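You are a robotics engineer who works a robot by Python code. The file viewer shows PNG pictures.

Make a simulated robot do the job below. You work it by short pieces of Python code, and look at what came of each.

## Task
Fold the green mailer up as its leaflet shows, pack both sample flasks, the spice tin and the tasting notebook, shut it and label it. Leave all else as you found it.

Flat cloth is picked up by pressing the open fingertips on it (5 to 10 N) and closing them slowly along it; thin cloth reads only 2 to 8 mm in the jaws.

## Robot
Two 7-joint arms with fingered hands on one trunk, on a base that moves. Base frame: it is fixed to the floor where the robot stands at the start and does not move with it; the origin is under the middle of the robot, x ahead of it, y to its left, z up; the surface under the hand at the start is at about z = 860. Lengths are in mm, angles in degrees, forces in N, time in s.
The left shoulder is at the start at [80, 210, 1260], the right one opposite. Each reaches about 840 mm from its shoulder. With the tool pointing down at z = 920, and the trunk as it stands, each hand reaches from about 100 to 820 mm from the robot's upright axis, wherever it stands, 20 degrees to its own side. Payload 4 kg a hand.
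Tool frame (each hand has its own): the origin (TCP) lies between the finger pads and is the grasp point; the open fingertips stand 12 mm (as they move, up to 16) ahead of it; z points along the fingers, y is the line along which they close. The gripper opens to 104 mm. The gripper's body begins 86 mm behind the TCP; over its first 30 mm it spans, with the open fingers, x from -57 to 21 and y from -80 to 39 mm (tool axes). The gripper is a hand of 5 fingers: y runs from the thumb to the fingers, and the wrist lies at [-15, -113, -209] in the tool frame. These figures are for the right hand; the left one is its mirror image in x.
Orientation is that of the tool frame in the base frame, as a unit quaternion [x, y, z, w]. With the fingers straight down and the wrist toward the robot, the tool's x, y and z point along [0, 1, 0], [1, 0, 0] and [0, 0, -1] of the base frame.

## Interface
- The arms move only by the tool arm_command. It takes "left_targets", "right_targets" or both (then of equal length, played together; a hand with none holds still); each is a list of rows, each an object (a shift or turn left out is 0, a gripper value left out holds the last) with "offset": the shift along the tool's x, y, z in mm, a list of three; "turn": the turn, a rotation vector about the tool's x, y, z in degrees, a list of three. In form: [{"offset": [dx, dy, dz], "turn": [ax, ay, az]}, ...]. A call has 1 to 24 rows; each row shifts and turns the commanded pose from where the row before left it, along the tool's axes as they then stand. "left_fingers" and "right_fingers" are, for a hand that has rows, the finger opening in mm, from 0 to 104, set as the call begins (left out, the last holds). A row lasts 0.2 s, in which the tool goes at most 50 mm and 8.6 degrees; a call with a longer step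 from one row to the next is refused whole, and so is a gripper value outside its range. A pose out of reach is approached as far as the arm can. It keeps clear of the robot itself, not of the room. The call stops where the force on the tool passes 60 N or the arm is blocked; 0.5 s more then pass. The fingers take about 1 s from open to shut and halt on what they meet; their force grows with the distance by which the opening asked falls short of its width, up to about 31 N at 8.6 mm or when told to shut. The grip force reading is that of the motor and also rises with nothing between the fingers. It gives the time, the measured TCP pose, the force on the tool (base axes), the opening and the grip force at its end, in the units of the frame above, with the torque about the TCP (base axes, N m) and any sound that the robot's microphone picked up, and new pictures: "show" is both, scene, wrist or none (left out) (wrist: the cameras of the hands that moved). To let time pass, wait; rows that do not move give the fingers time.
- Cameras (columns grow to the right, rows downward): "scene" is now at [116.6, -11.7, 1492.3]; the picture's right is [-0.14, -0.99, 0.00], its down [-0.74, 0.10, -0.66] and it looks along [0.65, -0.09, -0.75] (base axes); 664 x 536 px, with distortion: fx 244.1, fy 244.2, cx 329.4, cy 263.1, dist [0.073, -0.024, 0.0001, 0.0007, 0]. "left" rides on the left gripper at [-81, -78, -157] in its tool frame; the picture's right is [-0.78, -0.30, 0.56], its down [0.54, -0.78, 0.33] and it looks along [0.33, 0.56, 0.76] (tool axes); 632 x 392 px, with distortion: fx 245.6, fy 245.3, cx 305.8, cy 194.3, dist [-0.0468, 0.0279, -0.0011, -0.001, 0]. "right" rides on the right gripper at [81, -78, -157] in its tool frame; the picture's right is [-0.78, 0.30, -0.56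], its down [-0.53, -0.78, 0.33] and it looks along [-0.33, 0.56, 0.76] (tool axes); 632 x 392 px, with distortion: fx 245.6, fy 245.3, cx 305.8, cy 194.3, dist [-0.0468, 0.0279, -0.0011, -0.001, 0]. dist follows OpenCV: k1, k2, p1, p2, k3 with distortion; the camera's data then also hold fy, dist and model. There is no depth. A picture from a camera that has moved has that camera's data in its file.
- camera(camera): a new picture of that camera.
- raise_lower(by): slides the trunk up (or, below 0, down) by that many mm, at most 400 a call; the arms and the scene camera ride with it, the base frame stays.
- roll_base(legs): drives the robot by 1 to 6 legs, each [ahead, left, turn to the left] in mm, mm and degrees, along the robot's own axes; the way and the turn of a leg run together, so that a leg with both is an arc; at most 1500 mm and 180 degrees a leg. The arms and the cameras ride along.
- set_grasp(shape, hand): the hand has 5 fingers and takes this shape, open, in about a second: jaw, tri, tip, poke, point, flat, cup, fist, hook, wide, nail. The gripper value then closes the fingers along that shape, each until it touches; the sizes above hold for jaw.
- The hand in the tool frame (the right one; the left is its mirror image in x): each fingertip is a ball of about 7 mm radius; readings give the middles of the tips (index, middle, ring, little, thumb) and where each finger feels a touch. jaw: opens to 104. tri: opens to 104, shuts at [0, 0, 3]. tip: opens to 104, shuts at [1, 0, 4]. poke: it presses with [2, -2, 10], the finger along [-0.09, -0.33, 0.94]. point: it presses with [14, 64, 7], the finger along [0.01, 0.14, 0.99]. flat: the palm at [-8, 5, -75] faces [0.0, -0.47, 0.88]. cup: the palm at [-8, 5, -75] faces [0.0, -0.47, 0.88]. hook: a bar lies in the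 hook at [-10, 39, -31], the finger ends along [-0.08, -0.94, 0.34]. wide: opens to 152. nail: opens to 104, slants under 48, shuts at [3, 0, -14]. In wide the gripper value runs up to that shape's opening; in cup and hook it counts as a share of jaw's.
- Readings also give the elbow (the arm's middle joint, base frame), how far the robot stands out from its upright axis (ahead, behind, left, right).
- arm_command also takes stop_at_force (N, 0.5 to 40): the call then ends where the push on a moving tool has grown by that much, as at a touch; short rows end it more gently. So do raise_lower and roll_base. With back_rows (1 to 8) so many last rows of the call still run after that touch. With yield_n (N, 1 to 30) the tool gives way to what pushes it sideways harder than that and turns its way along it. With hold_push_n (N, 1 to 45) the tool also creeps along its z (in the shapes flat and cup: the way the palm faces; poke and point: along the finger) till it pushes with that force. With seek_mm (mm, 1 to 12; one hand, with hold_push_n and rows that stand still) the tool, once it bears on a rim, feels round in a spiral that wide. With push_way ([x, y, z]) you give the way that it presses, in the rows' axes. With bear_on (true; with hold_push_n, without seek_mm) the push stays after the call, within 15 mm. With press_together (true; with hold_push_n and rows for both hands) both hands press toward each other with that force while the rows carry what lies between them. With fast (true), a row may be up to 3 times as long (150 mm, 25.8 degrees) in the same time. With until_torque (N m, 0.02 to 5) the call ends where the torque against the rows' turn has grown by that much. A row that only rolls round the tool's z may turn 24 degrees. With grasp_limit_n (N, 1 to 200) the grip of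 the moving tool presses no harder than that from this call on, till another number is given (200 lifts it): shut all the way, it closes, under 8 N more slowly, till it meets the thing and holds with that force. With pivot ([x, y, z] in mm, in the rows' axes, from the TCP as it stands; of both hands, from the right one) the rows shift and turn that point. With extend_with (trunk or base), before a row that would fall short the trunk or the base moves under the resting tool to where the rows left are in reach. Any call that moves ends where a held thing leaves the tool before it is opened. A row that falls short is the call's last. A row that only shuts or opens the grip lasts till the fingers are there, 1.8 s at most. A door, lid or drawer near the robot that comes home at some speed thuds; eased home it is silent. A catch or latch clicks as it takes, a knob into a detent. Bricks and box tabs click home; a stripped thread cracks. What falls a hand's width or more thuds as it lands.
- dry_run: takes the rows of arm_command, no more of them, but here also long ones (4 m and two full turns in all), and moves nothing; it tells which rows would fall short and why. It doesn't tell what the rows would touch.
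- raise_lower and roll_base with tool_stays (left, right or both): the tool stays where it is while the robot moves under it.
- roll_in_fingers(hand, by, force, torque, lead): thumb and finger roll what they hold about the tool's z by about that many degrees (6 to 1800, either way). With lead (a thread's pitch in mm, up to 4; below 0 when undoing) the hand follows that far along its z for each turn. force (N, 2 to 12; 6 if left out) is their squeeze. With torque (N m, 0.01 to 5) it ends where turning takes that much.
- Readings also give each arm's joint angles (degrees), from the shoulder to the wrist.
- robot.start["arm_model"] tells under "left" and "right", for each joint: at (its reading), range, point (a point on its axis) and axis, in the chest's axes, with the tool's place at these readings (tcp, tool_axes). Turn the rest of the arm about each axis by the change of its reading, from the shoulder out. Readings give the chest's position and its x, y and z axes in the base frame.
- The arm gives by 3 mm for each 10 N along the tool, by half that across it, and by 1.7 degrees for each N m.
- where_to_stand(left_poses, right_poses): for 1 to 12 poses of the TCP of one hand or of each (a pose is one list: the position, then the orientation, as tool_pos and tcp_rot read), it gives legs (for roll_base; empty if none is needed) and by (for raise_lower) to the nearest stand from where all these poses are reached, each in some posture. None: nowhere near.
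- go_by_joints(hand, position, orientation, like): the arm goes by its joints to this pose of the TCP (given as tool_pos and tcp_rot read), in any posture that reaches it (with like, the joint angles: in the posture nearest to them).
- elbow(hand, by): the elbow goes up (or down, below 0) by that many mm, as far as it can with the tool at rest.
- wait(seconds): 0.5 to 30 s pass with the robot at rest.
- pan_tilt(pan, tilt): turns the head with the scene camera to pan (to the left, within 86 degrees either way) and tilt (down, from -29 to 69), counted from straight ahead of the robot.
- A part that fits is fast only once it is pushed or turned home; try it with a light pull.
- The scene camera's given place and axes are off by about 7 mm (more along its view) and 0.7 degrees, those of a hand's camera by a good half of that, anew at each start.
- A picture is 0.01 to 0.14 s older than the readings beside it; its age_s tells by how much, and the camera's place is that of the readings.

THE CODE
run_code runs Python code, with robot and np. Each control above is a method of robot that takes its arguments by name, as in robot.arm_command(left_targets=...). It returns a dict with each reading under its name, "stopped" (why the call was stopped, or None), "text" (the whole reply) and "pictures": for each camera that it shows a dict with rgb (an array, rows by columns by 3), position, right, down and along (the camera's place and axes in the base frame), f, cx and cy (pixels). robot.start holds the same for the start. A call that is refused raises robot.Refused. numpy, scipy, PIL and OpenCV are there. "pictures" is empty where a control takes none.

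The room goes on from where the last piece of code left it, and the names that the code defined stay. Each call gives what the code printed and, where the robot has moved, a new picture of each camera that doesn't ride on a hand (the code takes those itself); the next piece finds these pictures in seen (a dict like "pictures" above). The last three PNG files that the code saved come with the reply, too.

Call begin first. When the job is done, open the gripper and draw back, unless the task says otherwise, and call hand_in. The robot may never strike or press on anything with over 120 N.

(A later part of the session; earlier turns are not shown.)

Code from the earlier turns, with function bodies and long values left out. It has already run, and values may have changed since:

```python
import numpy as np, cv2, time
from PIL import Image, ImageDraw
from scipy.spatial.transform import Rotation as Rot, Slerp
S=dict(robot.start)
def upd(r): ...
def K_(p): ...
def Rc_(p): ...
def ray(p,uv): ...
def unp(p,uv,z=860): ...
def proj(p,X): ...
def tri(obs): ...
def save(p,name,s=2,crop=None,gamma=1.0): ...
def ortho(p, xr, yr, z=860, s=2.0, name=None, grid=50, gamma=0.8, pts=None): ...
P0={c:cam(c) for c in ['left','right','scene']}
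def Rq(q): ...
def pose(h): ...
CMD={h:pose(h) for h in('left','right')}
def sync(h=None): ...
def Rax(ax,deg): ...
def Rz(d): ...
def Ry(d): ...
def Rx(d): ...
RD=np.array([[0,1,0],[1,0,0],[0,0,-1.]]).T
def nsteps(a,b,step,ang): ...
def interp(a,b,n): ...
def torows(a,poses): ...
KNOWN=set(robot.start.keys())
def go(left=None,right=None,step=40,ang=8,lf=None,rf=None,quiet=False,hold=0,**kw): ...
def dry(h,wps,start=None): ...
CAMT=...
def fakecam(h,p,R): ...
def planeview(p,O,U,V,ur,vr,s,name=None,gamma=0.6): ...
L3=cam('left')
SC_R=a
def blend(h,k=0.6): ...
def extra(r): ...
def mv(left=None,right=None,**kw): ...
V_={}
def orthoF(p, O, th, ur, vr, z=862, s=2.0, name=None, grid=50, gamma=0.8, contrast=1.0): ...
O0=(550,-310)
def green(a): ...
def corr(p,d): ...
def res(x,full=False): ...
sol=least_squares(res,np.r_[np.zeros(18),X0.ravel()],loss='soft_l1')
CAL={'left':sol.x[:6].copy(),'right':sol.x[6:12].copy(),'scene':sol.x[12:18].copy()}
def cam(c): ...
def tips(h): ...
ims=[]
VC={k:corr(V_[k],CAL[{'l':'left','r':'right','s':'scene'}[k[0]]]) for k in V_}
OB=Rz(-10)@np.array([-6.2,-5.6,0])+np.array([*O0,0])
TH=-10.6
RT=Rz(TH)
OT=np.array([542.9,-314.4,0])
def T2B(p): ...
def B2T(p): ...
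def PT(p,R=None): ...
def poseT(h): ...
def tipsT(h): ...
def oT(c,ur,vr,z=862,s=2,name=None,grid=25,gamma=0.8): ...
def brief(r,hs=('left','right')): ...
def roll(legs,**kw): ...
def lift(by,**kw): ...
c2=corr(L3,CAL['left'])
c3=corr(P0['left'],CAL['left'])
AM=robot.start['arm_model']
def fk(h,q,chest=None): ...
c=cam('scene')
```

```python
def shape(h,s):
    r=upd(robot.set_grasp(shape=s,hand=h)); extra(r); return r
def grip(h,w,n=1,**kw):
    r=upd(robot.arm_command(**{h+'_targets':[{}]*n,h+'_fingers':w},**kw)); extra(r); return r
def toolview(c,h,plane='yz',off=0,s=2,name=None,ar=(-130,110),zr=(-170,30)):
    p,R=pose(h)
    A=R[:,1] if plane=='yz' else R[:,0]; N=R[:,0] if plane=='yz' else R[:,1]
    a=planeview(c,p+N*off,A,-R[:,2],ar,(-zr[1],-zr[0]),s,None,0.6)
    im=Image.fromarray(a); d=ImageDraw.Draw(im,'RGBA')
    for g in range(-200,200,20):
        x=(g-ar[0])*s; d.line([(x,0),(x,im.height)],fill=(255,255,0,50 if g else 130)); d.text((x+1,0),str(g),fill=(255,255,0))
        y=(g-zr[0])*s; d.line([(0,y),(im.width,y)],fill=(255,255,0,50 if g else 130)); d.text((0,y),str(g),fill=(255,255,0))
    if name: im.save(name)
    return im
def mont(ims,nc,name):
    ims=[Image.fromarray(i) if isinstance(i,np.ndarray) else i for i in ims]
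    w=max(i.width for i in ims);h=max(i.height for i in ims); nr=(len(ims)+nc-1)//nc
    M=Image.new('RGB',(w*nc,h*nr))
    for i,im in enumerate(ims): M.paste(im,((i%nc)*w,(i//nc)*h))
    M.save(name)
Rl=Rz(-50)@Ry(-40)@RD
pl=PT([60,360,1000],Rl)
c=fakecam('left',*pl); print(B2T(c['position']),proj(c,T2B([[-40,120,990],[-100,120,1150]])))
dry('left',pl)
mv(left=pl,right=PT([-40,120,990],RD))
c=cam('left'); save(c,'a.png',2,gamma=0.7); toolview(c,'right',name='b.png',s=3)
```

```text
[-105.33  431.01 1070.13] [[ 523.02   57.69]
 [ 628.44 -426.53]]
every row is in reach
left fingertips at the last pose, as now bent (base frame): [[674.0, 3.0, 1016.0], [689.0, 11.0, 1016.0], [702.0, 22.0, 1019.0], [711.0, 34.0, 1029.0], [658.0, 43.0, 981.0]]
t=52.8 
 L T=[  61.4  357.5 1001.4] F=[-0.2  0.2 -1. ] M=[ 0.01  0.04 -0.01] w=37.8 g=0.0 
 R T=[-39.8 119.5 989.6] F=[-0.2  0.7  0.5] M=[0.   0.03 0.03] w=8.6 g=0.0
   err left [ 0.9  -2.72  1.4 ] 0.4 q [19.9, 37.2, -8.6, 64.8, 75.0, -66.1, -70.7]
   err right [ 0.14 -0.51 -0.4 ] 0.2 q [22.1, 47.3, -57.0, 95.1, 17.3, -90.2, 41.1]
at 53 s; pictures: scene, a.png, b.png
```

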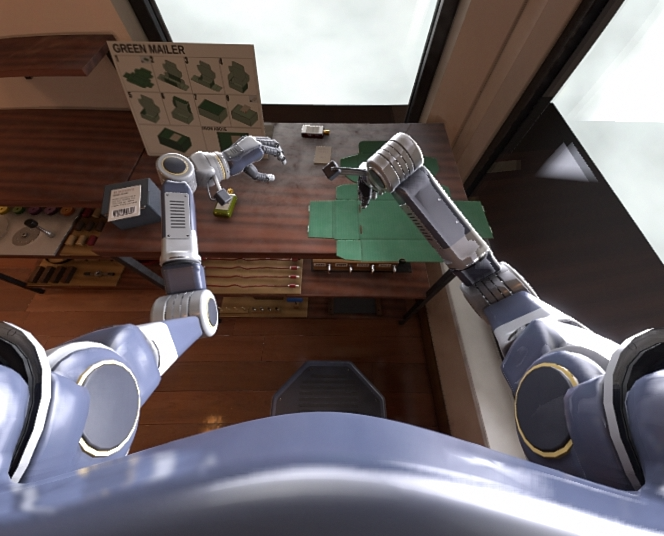

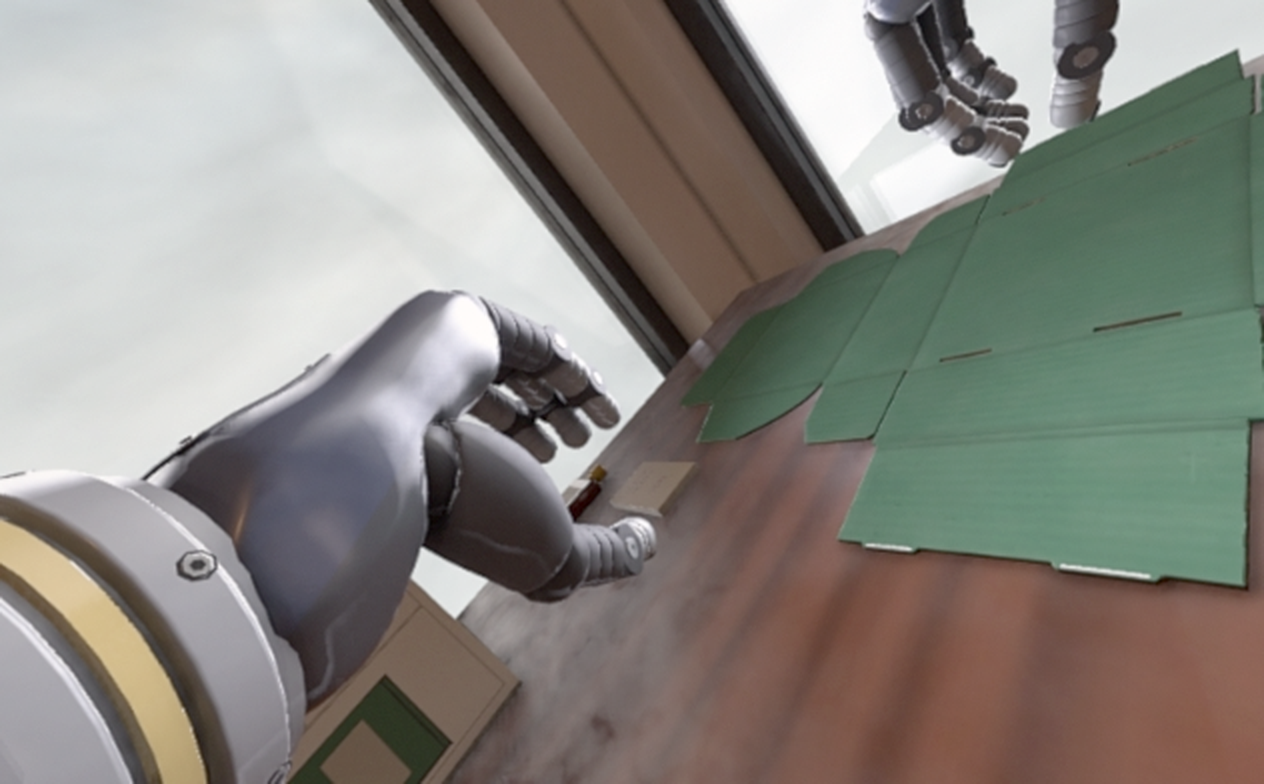

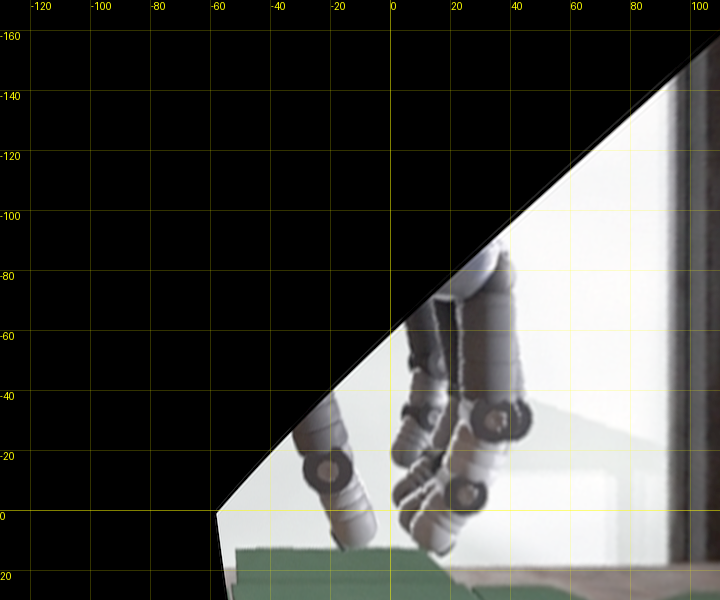

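```python
best=[]
for yaw in range(-110,-30,5):
  for pit in range(-75,-20,5):
    Rl=Rz(yaw)@Ry(pit)@RD
    pT=np.array([-50,470,1050])-Rl@CAMT['left'][0]
    c=fakecam('left',*PT(pT,Rl))
    uv=proj(c,T2B([[-50,120,1050]]))[0]
    best.append((np.linalg.norm(uv-[480,170]),yaw,pit,pT))
best.sort(key=lambda t:t[0]); print(best[:3])
_,yaw,pit,pT=best[0]; pl=PT(pT,Rz(yaw)@Ry(pit)@RD)
dry('left',pl)
mv(left=pl)
c=cam('left'); save(c,'a.png',2,gamma=0.7); toolview(c,'right',name='b.png',s=3)
```

```text
[(np.float64(12.311234608088288), -75, -70, array([  73.33,  322.69, 1069.6 ])), (np.float64(18.194784486867853), -80, -70, array([  60.02,  312.5 , 1069.6 ])), (np.float64(25.770787066441095), -75, -65, array([  73.6 ,  321.68, 1054.34]))]
every row is in reach
left fingertips at the last pose, as now bent (base frame): [[668.0, -24.0, 1094.0], [685.0, -23.0, 1094.0], [702.0, -18.0, 1096.0], [715.0, -6.0, 1102.0], [673.0, -4.0, 1043.0]]
t=55.0 
 L T=[  72.7  322.9 1070.7] F=[0.3 0.3 0.2] M=[-0.04  0.03  0.02] w=37.8 g=0.1
   err left [-0.54  0.3   1.1 ] 0.4 q [14.0, 63.2, 2.5, 9.4, 104.4, -94.7, -107.2]
at 55 s; pictures: scene, a.png, b.png
```

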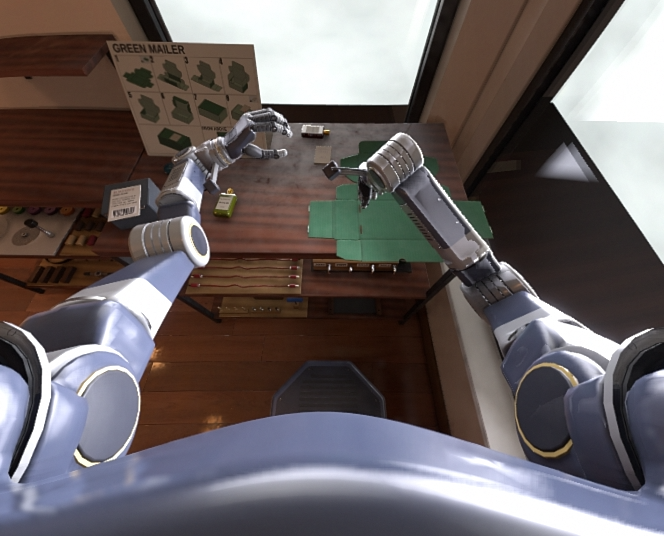

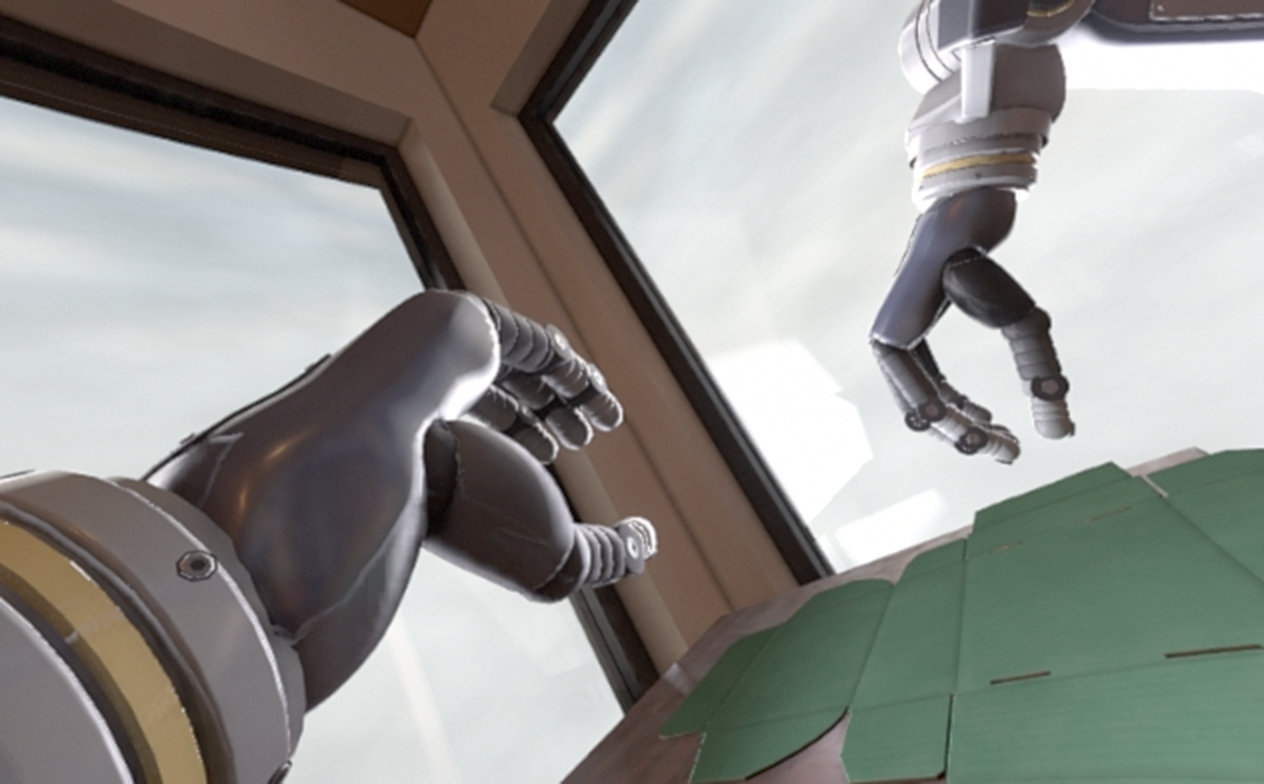

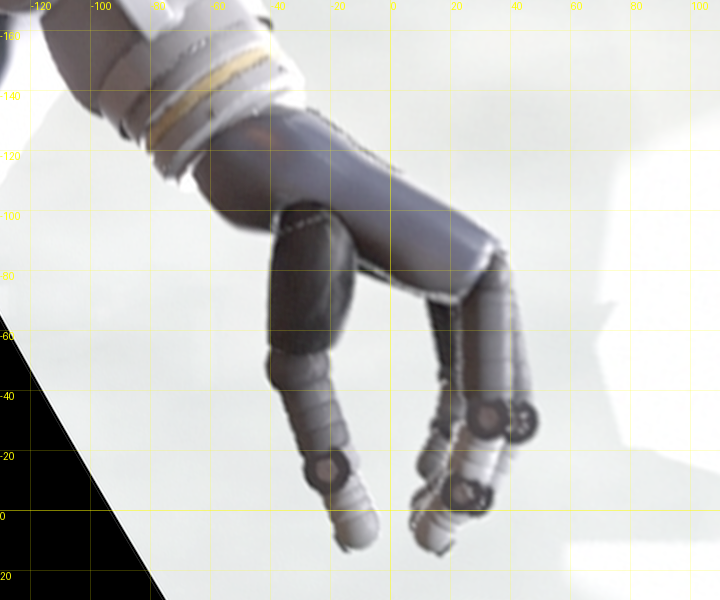

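```python
ims=[];SH={}
def snap(lbl):
    c=cam('left'); im=toolview(c,'right',s=1.7,ar=(-110,130),zr=(-160,30)); d=ImageDraw.Draw(im); d.text((200,20),lbl,fill=(255,0,0))
    for t in S['right_fingertips']:
        x=(t[1]+110)*1.7;y=(t[2]+160)*1.7; d.ellipse([x-3,y-3,x+3,y+3],outline='red')
    ims.append(im); SH[lbl]=np.array(S['right_fingertips']); print(lbl,S['right_fingertips'],S['right_width'])
grip('right',60); snap('jaw60')
grip('right',104); snap('jaw104')
shape('right','poke'); snap('poke')
shape('right','point'); snap('point')
shape('right','flat'); snap('flat')
shape('right','hook'); snap('hook')
shape('right','nail'); grip('right',45); snap('nail45')
grip('right',20); snap('nail20')
grip('right',3); snap('nail3')
shape('right','tip'); grip('right',30); snap('tip30')
shape('right','wide'); snap('wide')
shape('right','cup'); snap('cup')
shape('right','jaw')
mont(ims,3,'a.png')
```

```text
>> left_mean force: [0.16, -0.04, -0.12] | right_mean force: [0.11, 0.11, -0.07]
jaw60 [[6.2, 36.5, 4.3], [-11.4, 36.5, 4.0], [-27.7, 37.2, -0.1], [-43.5, 40.0, -12.1], [-0.2, -37.9, 2.9]] 60.4
  >> left_mean force: [-0.07, 0.02, 0.21] | right_mean force: [0.23, -0.03, 0.11]
jaw104 [[7.2, 58.5, 2.2], [-10.3, 59.7, 4.2], [-27.9, 58.6, 1.4], [-42.7, 55.7, -19.4], [-0.4, -59.1, 2.1]] 101.7
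poke [[0.4, 12.3, 5.9], [-9.4, -2.3, -41.7], [-25.2, -6.3, -51.3], [-37.9, -8.3, -57.3], [36.9, 39.0, -30.4]] 0.0
point [[12.9, 59.6, 1.5], [-10.0, -8.2, -53.9], [-24.9, -10.1, -58.2], [-36.9, -11.2, -61.5], [17.3, 31.6, -25.5]] 0.0
flat [[11.6, 92.0, -20.0], [-11.0, 101.6, -16.6], [-32.8, 90.4, -16.7], [-55.9, 65.8, -27.9], [42.4, 56.8, -47.6]] 0.0
hook [[8.3, 34.3, -16.6], [-10.3, 39.6, -9.4], [-29.4, 33.9, -12.9], [-48.4, 24.6, -29.2], [47.1, 51.1, -43.0]] 40.1
  >> left_mean force: [-0.13, -0.04, 0.01] | right_mean force: [-0.03, 0.01, 0.05]
nail45 [[1.3, 26.1, -14.0], [-8.3, -3.5, -47.4], [-25.3, -6.6, -56.3], [-37.2, -7.4, -62.4], [1.2, -27.0, -15.2]] 41.4
  >> left_mean force: [0.21, -0.02, 0.01] | right_mean force: [-0.33, 0.04, -0.13]
nail20 [[2.8, 17.0, -14.5], [-8.7, -3.8, -47.6], [-24.8, -7.1, -54.6], [-35.6, -8.2, -62.3], [2.7, -19.3, -14.9]] 19.8
  >> left_mean force: [-0.05, -0.03, 0.26] | right_mean force: [0.43, -0.15, -0.01]
nail3 [[3.9, 8.0, -14.0], [-8.7, -3.8, -47.6], [-24.8, -7.1, -54.6], [-35.6, -8.2, -62.3], [2.6, -10.4, -15.5]] 4.6
  >> left_mean force: [-0.05, 0.03, 0.1] | right_mean force: [-0.08, 0.15, 0.18]
tip30 [[-0.1, 22.6, 3.9], [-8.7, -3.8, -47.6], [-24.8, -7.1, -54.6], [-35.6, -8.2, -62.3], [-0.2, -23.5, 2.4]] 27.4
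wide [[6.4, 80.2, -13.4], [-10.9, 79.4, -11.8], [-26.7, 78.6, -14.4], [-47.0, 70.0, -28.9], [-0.8, -81.7, -13.7]] 149.1
cup [[19.7, 97.0, -27.5], [-9.6, 110.4, -24.1], [-36.8, 101.2, -28.8], [-61.3, 75.0, -36.3], [58.7, 34.8, -32.6]] 59.8
at 73 s; pictures: scene, a.png
```

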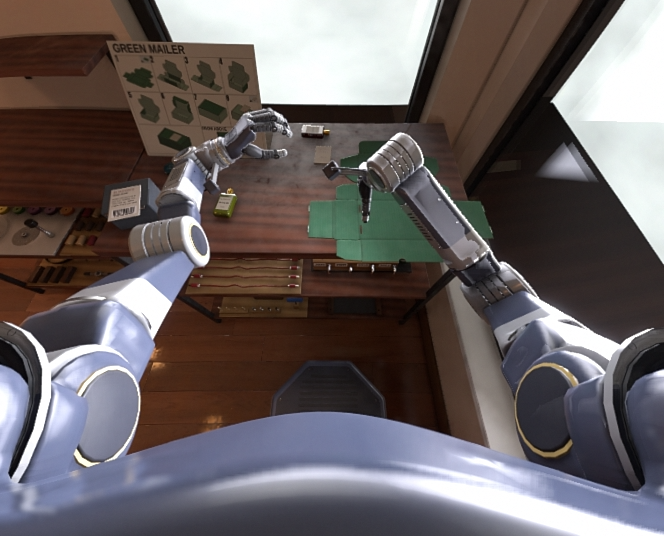

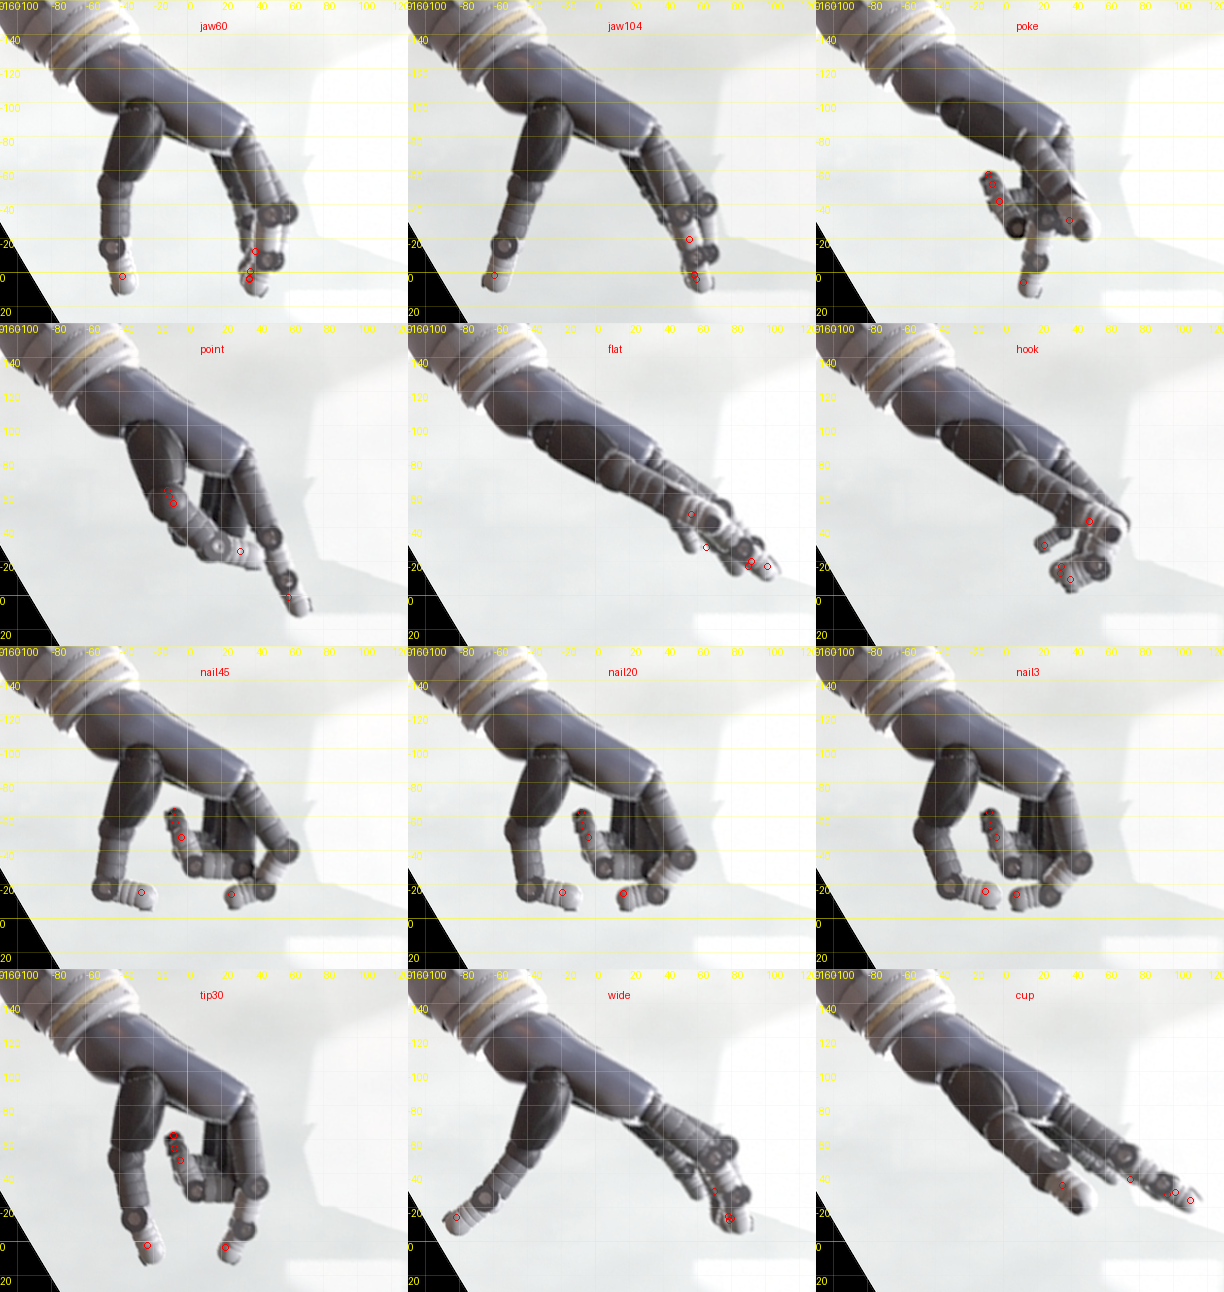

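```python
def extra(r):
    L=[l for l in r['text'].split('\n') if l.split(':')[0] not in KNOWN and 'joints allow' not in l and not l.startswith('stopped in row') and 'mean force' not in l and 'mean torque' not in l]
    if L: print('  >>',' | '.join(L))
def M(left=None,right=None,free=True,**kw):
    def cv(w):
        if w is None: return None
        if isinstance(w,tuple): w=[w]
        return [PT(p,R) for p,R in w]
    return (mv if free else go)(left=cv(left),right=cv(right),**kw)
def D(h,w):
    if isinstance(w,tuple): w=[w]
    r=robot.dry_run(**{h+'_targets':torows(CMD[h],[PT(p,R) for p,R in w])}); t=r['text'].split('\n'); print(h,[l for l in t if 'fingertips' not in l]); return r
def cmdT(h): return B2T(CMD[h][0]),RT.T@CMD[h][1]
M(left=[([20,360,1050],Rz(-45)@Ry(-35)@RD),([-60,420,1010],RD)],right=([-60,30,1000],RD))
r=roll([[150,0,0]])
upd(robot.pan_tilt(pan=0,tilt=60))
D('left',([285,236,880],Rz(-90)@RD)); D('left',([285,236,880],Rz(-90)@Rx(0)@RD)); D('right',([285,236,880],Rz(90)@RD)); D('left',([285,236,880],RD))
print(B2T(S['left_elbow']),B2T(S['right_elbow']))
```

```text
t=79.0 
 L T=[ -59.7  420.4 1010.5] F=[-0.5  0.5 -0.9] M=[ 0.03  0.02 -0.03] w=37.8 g=0.0 
 R T=[ -59.4   30.7 1000.5] F=[ 0.2 -0.4 -0.5] M=[ 0.03 -0.    0.02] w=93.9 g=0.1
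   err left [0.42 0.33 0.5 ] 0.3 q [18.1, 32.3, -19.6, 104.2, 8.8, -97.2, 6.4]
   err right [0.76 0.57 0.5 ] 0.2 q [38.3, 43.3, -55.9, 103.6, 22.2, -91.1, 28.9]
base T [-442.42  210.2     0.  ] 0.09999999999999964 None [609.0, 270.0, 315.0, 417.0]
left ['left hand would fall short: row 1 (row 1: joint 4 at its end (1 is at the shoulder); short by 63.0 mm and 18.0 degrees; no clear posture reaches the last pose from here; it does with the base 200.0 mm ahead and 0.0 to the left; with extend_with the robot looks for a place from which the rows are in reach)']
left ['left hand would fall short: row 1 (row 1: joint 4 at its end (1 is at the shoulder); short by 63.0 mm and 18.0 degrees; no clear posture reaches the last pose from here; it does with the base 200.0 mm ahead and 0.0 to the left; with extend_with the robot looks for a place from which the rows are in reach)']
right ['right hand would fall short: row 1 (row 1: joint 4 at its end (1 is at the shoulder); short by 69.0 mm and 20.0 degrees; no clear posture reaches the last pose from here; it does with the base 200.0 mm ahead and 0.0 to the left; with extend_with the robot looks for a place from which the rows are in reach)']
left ['every row is in reach']
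[-226.46  469.15  995.7 ] [-218.12 -136.45 1037.  ]
at 86 s; pictures: scene
```

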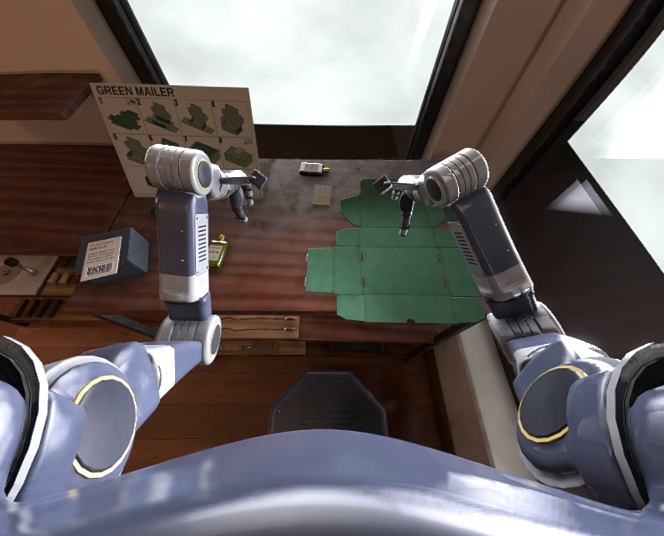

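```python
M(left=[([100,330,990],RD),([240,330,950],Rz(-10)@RD)],lf=104)
a=cam('left')
M(left=([270,250,940],Rz(-3)@RD))
b=cam('left')
save(a,'a.png',2,gamma=0.7)
mont([oT(a,(220,470),(170,360),z=870,s=3.2,grid=10),oT(b,(220,470),(170,360),z=870,s=3.2,grid=10)],2,'b.png')
NB=[a,b]
```

```text
t=89.6 
 L T=[239.7 328.9 950.5] F=[-0.2  0.1 -1.2] M=[-0.    0.01 -0.03] w=101.3 g=0.0
   err left [-0.51 -1.02  0.5 ] 0.4 q [3.9, 50.7, -20.9, 59.1, 13.6, -70.4, 5.1]
t=91.8 
 L T=[269.7 250.9 940.8] F=[-0.  -0.4 -0.3] M=[-0.01 -0.02  0.  ] w=101.3 g=0.1
   err left [-0.08  0.93  0.8 ] 0.2 q [-8.1, 59.1, -21.8, 41.4, 5.7, -63.0, 21.7]
at 93 s; pictures: scene, a.png, b.png
```

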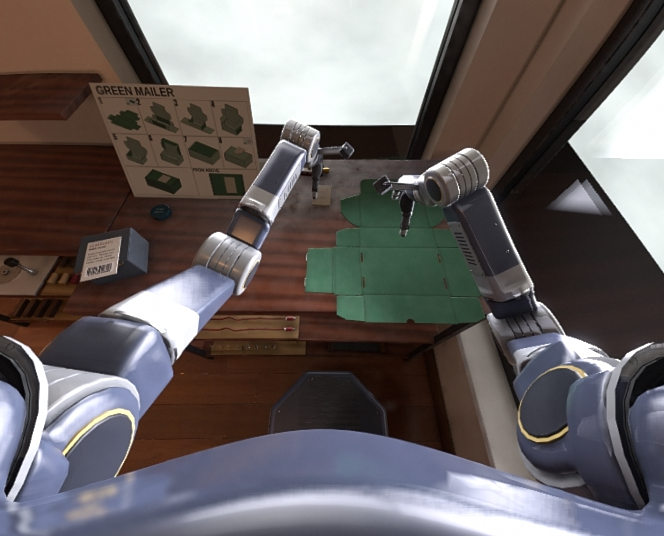

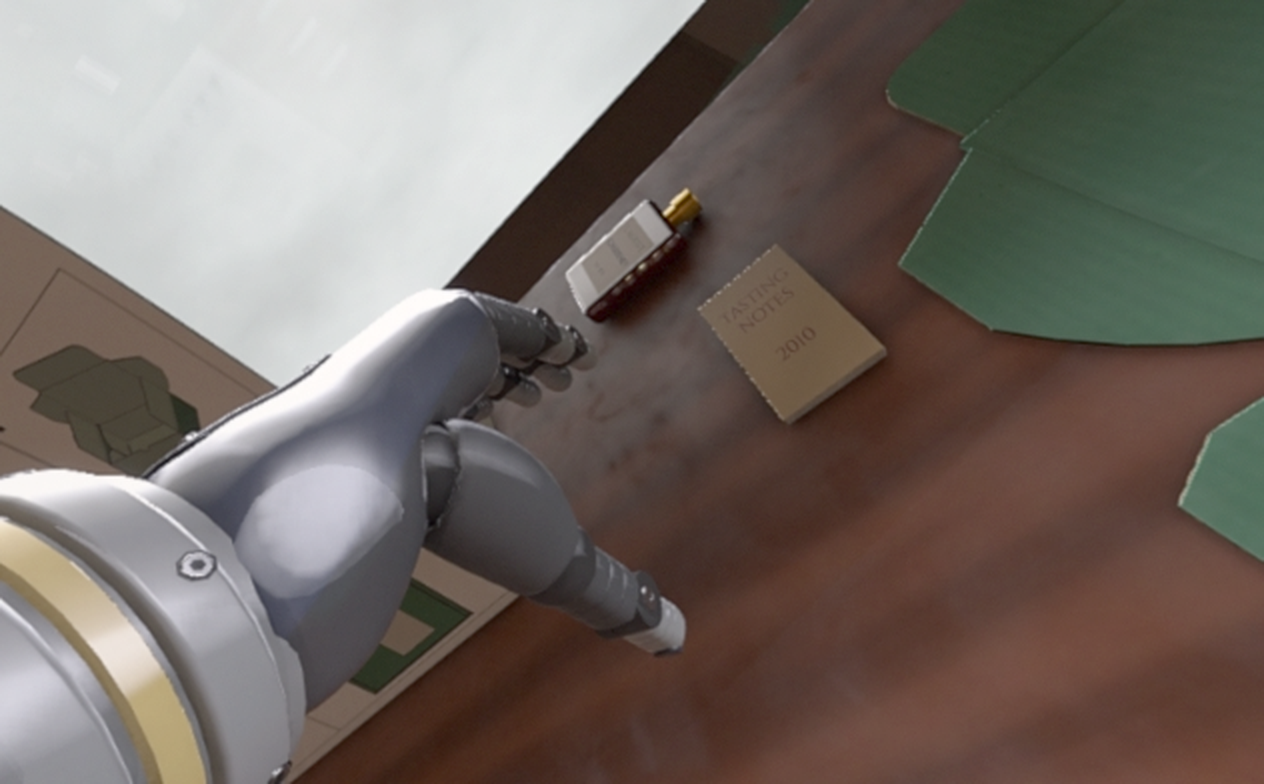

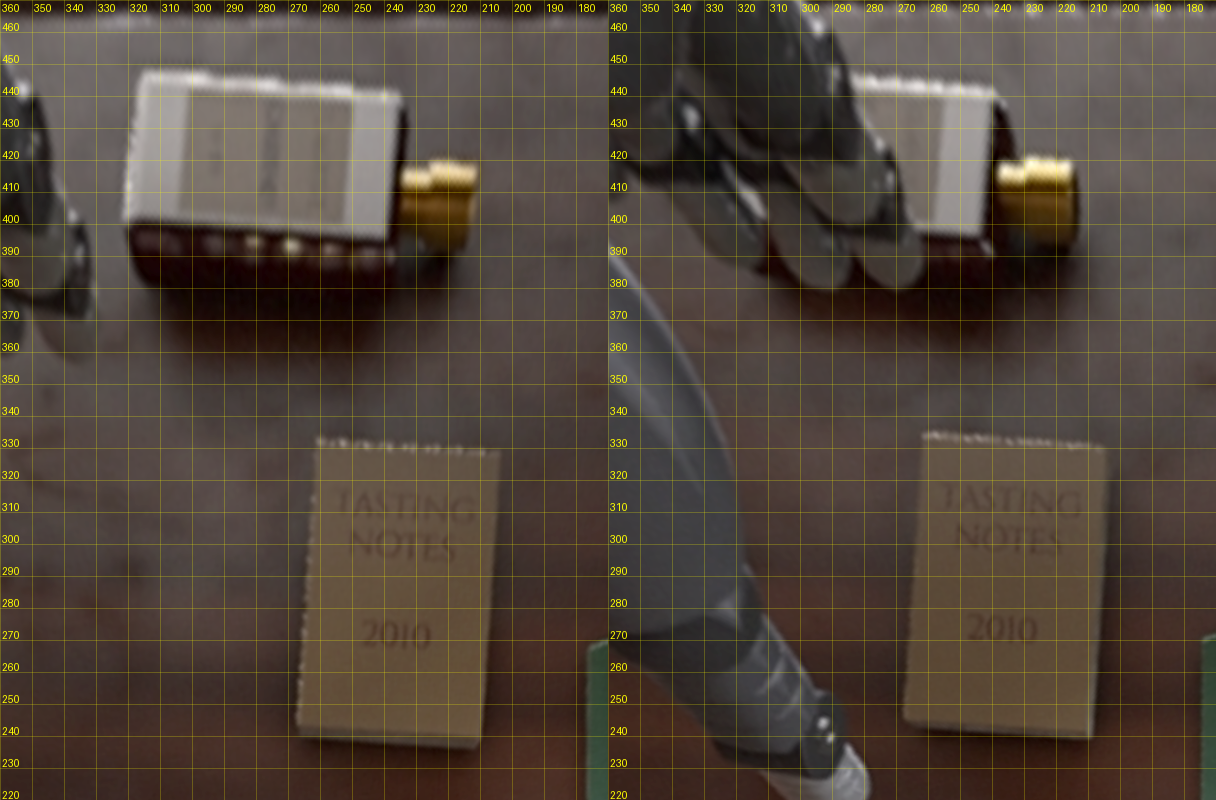

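```python
Rn=Rz(-4)@RD
M(left=([287.5,233,895],Rn)); M(left=([287.5,233,885],Rn))
r=M(left=([287.5,233,868],Rn),step=2,stop_at_force=3)
print(tipsT('left'))
p,R=cmdT('left'); M(left=(p+[0,0,2.5],None),free=False)
r=grip('left',70,grasp_limit_n=8); brief(r,['left']); print(tipsT('left'))
p,R=cmdT('left'); M(left=(p+[0,0,40],None),step=10)
save(cam('left'),'a.png',2,gamma=0.7)
```

```text
t=96.2 
 L T=[290.3 234.5 894.3] F=[ 0.1  0.2 -0.2] M=[-0.03  0.03  0.02] w=101.3 g=0.1
   err left [ 3.05  0.96 -0.7 ] 0.1 q [-12.5, 63.8, -21.4, 22.8, 6.1, -50.0, 21.9]
t=97.4 
 L T=[286.1 231.8 886.1] F=[ 0.5 -0.4  0.4] M=[-0.01 -0.04  0.02] w=101.3 g=0.1
   err left [-1.55 -0.94  1.1 ] 0.1 q [-12.7, 63.3, -21.5, 22.1, 5.8, -48.8, 22.4]
  >> left_touch: [-, [8.3, 62.0, 12.8], -, -, -]
t=100.2 STOP:stopped in row 9 (left hand): the force on the tool changed by as much as was asked; the commanded pose now li 
 L T=[286.6 232.3 870.9] F=[-0.3  0.7  2.7] M=[ 0.02 -0.1   0.  ] w=101.3 g=0.1
   err left [0. 0. 0.] 0.0 q [-13.3, 63.5, -21.5, 18.7, 5.6, -45.7, 22.7]
[[345.42 222.21 868.53]
 [345.51 239.45 866.96]
 [348.12 257.11 870.4 ]
 [343.15 270.54 889.2 ]
 [227.69 236.04 868.96]]
t=101.8 
 L T=[286.8 232.8 874.7] F=[ 0.4 -0.7 -0.1] M=[ 0.02  0.04 -0.03] w=101.3 g=0.0
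   err left [0.3 0.5 1.3] 0.2 q [-13.1, 63.3, -21.4, 19.8, 5.6, -46.7, 22.5]
  >> left_touch: [[-6.1, 45.0, 6.9], [10.9, 45.3, 7.3], -, -, [-0.2, -45.0, 7.4]]
t=103.4 
 L T=[285.9 233.3 874.9] F=[-0.6 -0.4  3. ] M=[-0.05  0.05 -0.01] w=91.2 g=5.0
[[335.   223.17 869.65]
 [337.42 240.85 870.38]
 [334.09 258.11 873.9 ]
 [337.38 272.6  888.73]
 [235.69 236.63 870.84]]
t=104.8 STOP:stopped in row 3 (left hand): the held thing left the tool; the commanded pose is now the measured one 
 L T=[286.5 233.2 890.1] F=[-0.4  0.   0.1] M=[-0.03  0.01 -0.03] w=76.7 g=0.8
   err left [0. 0. 0.] 0.0 q [-12.5, 63.0, -21.2, 23.6, 5.6, -50.0, 22.2]
at 106 s; pictures: scene, a.png
```

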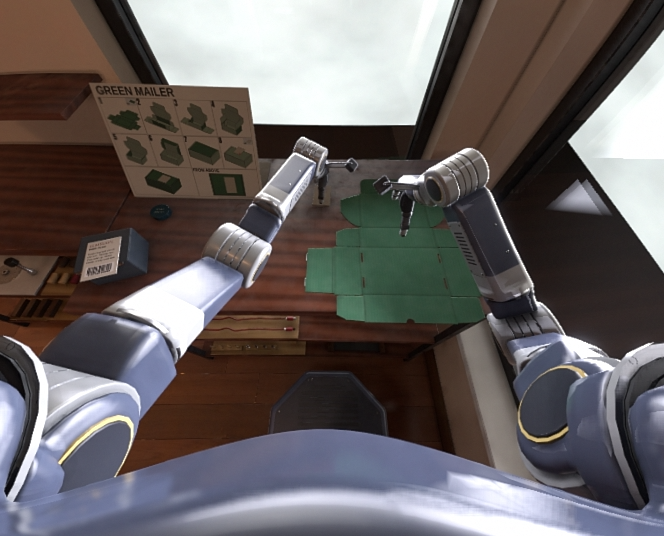

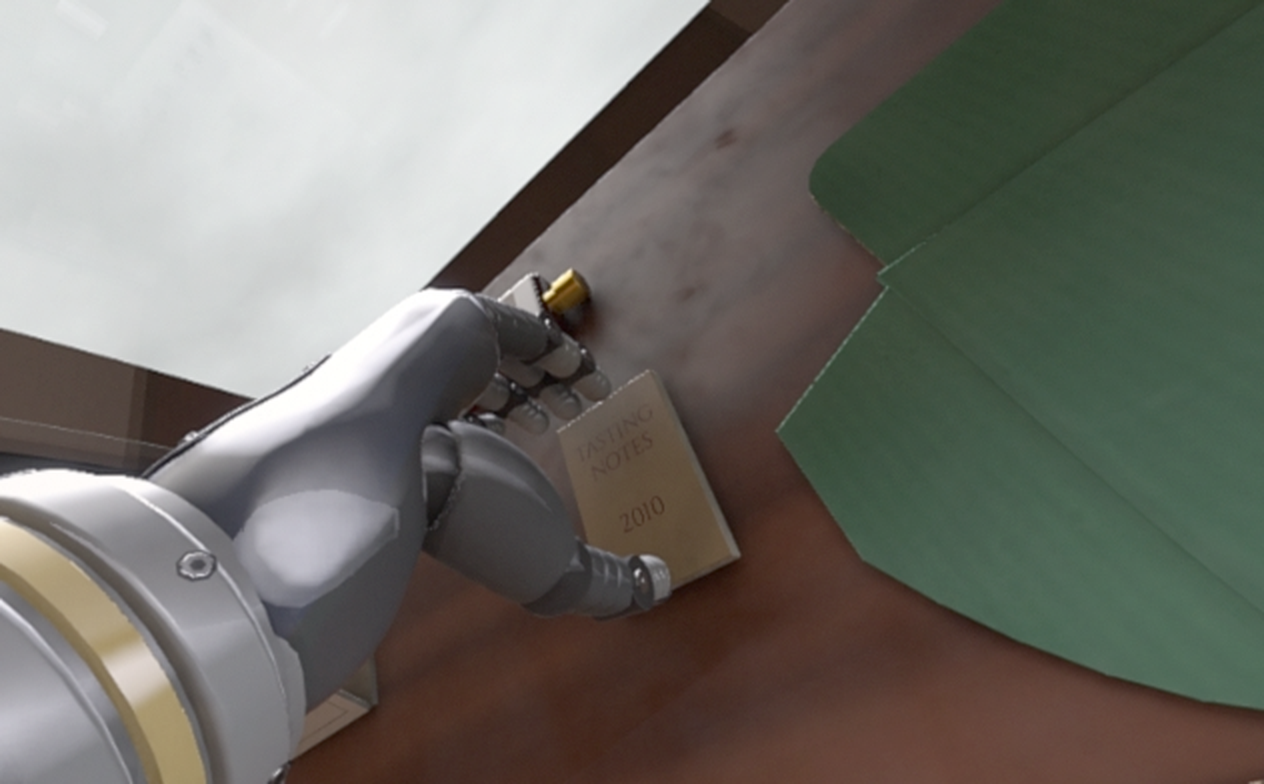

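```python
grip('left',104)
r=M(left=([287.3,233,868],Rn),step=2,stop_at_force=2)
r=upd(robot.arm_command(left_targets=[{}]*3,left_fingers=60,grasp_limit_n=14,hold_push_n=2)); extra(r); brief(r,['left']); print(tipsT('left')); sync('left')
p,R=cmdT('left'); M(left=(p+[0,0,32],None),step=8)
save(cam('left'),'a.png',2,gamma=0.7)
```

```text
>> left_touch: [-, [7.7, 62.8, 11.7], -, -, -]
t=112.6 STOP:stopped in row 12 (left hand): the force on the tool changed by as much as was asked; the commanded pose now l 
 L T=[287.2 233.2 872.1] F=[0.7 0.  1. ] M=[ 0.03 -0.06 -0.02] w=102.8 g=0.2
   err left [0. 0. 0.] 0.0 q [-13.4, 63.5, -21.1, 18.7, 5.4, -45.7, 22.5]
  >> left_touch: [[-6.7, 43.8, 3.7], [10.4, 45.3, 7.5], [27.5, 44.4, 2.9], -, [-0.2, -46.3, 1.7]]
t=114.5 
 L T=[286.3 233.  872. ] F=[-0.   0.2  2.4] M=[ 0.03 -0.03 -0.02] w=81.9 g=14.0
[[333.79 223.76 869.35]
 [336.24 240.34 868.18]
 [335.38 257.03 871.9 ]
 [334.07 273.14 885.02]
 [234.66 236.81 868.74]]
  >> left_touch: [[-5.5, 44.2, 3.4], [10.8, 44.1, 3.9], [26.8, 43.2, 3.0], -, [0.2, -45.8, 2.2]]
t=116.1 
 L T=[286.3 235.8 903.2] F=[ 0.9 -0.6 -0.6] M=[-0.04 -0.03  0.03] w=82.2 g=14.0
   err left [ 0.5  2.7 -0.8] 0.0 q [-12.1, 63.0, -20.8, 26.0, 5.4, -52.4, 21.8]
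at 117 s; pictures: scene, a.png
```

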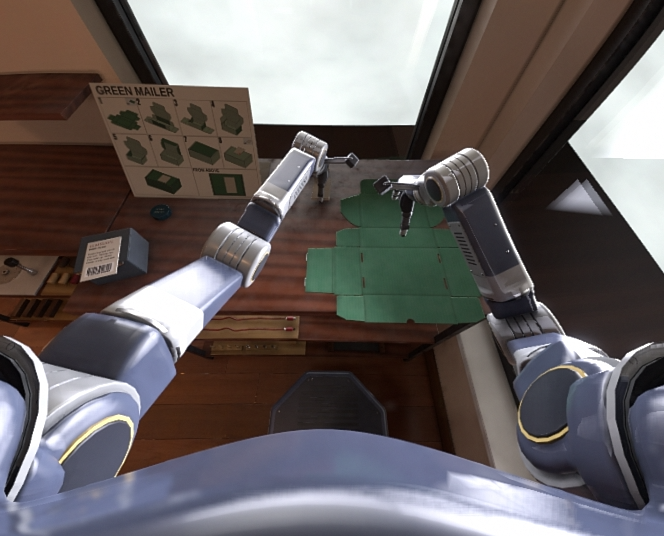

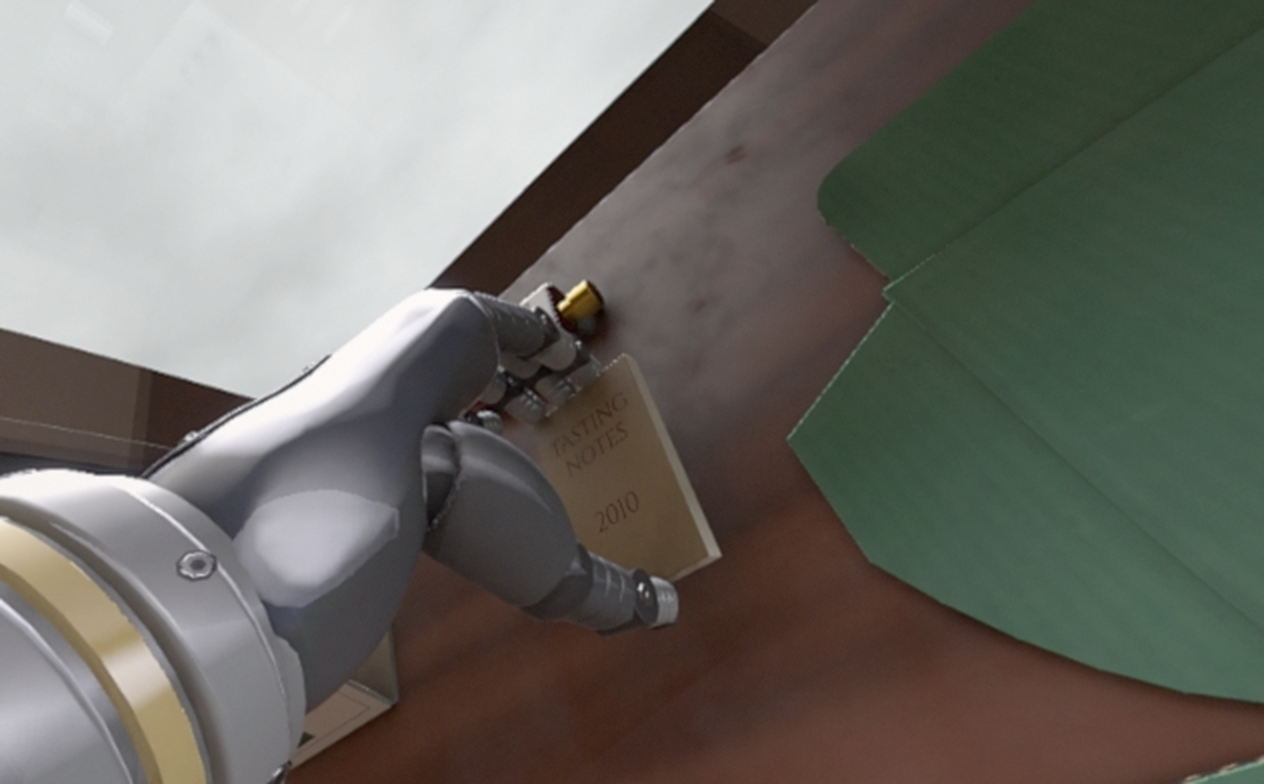

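```python
M(left=[([150,260,930],None),([150,630,930],RD),([150,630,885],RD)],step=30)
r=M(left=([150,630,866],None),step=2,stop_at_force=2)
r=grip('left',104); brief(r,['left'])
M(left=([150,630,950],None))
a=cam('left'); save(a,'a.png',2,gamma=0.7)
M(left=([-40,400,980],RD))
c=cam('scene'); oT(c,(-200,500),(-300,950),s=1.05,name='b.png',grid=50)
```

```text
>> left_touch: [[-5.9, 43.9, 3.5], [11.1, 44.1, 3.0], [27.4, 44.0, 3.8], -, [-0.2, -46.1, 2.0]]
t=124.5 
 L T=[150.  627.7 882.5] F=[-1.8  0.4 -0.2] M=[-0.01 -0.01  0.02] w=81.5 g=14.1
   err left [-0.43 -2.26 -2.5 ] 0.5 q [34.2, 37.8, -8.2, 64.7, 22.1, -69.3, -28.1]
  >> left_touch: [[-5.6, 44.4, 4.3], [11.0, 44.2, 3.1], [27.8, 43.8, 3.9], -, [-0.7, -45.5, 2.0]]
t=127.0 STOP:stopped in row 8 (left hand): the force on the tool changed by as much as was asked; the commanded pose now li 
 L T=[150.9 630.5 874.1] F=[ 0.1 -0.2  0.9] M=[ 0.04 -0.03  0.01] w=81.4 g=13.7
   err left [0. 0. 0.] 0.0 q [34.2, 37.7, -8.1, 62.9, 22.4, -67.5, -29.0]
t=132.6 
 L T=[150.7 629.6 873.4] F=[-0.2 -0.2 -0.2] M=[-0.04 -0.02 -0.03] w=97.5 g=0.1
t=133.9 
 L T=[148.8 629.1 948.9] F=[-0.1  0.2  0.5] M=[-0.02 -0.01 -0.01] w=97.5 g=0.0
   err left [-1.33 -0.66 -1.1 ] 0.2 q [34.4, 42.7, -7.7, 70.4, 21.7, -79.4, -24.8]
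t=138.2 
 L T=[-38.8 397.4 978.5] F=[-0.6 -0.3 -0.2] M=[ 0.02 -0.01  0.01] w=97.5 g=0.0
   err left [ 0.74 -2.73 -1.5 ] 0.4 q [17.8, 6.3, -20.3, 129.9, 0.2, -98.4, 3.2]
at 139 s; pictures: scene, a.png, b.png
```

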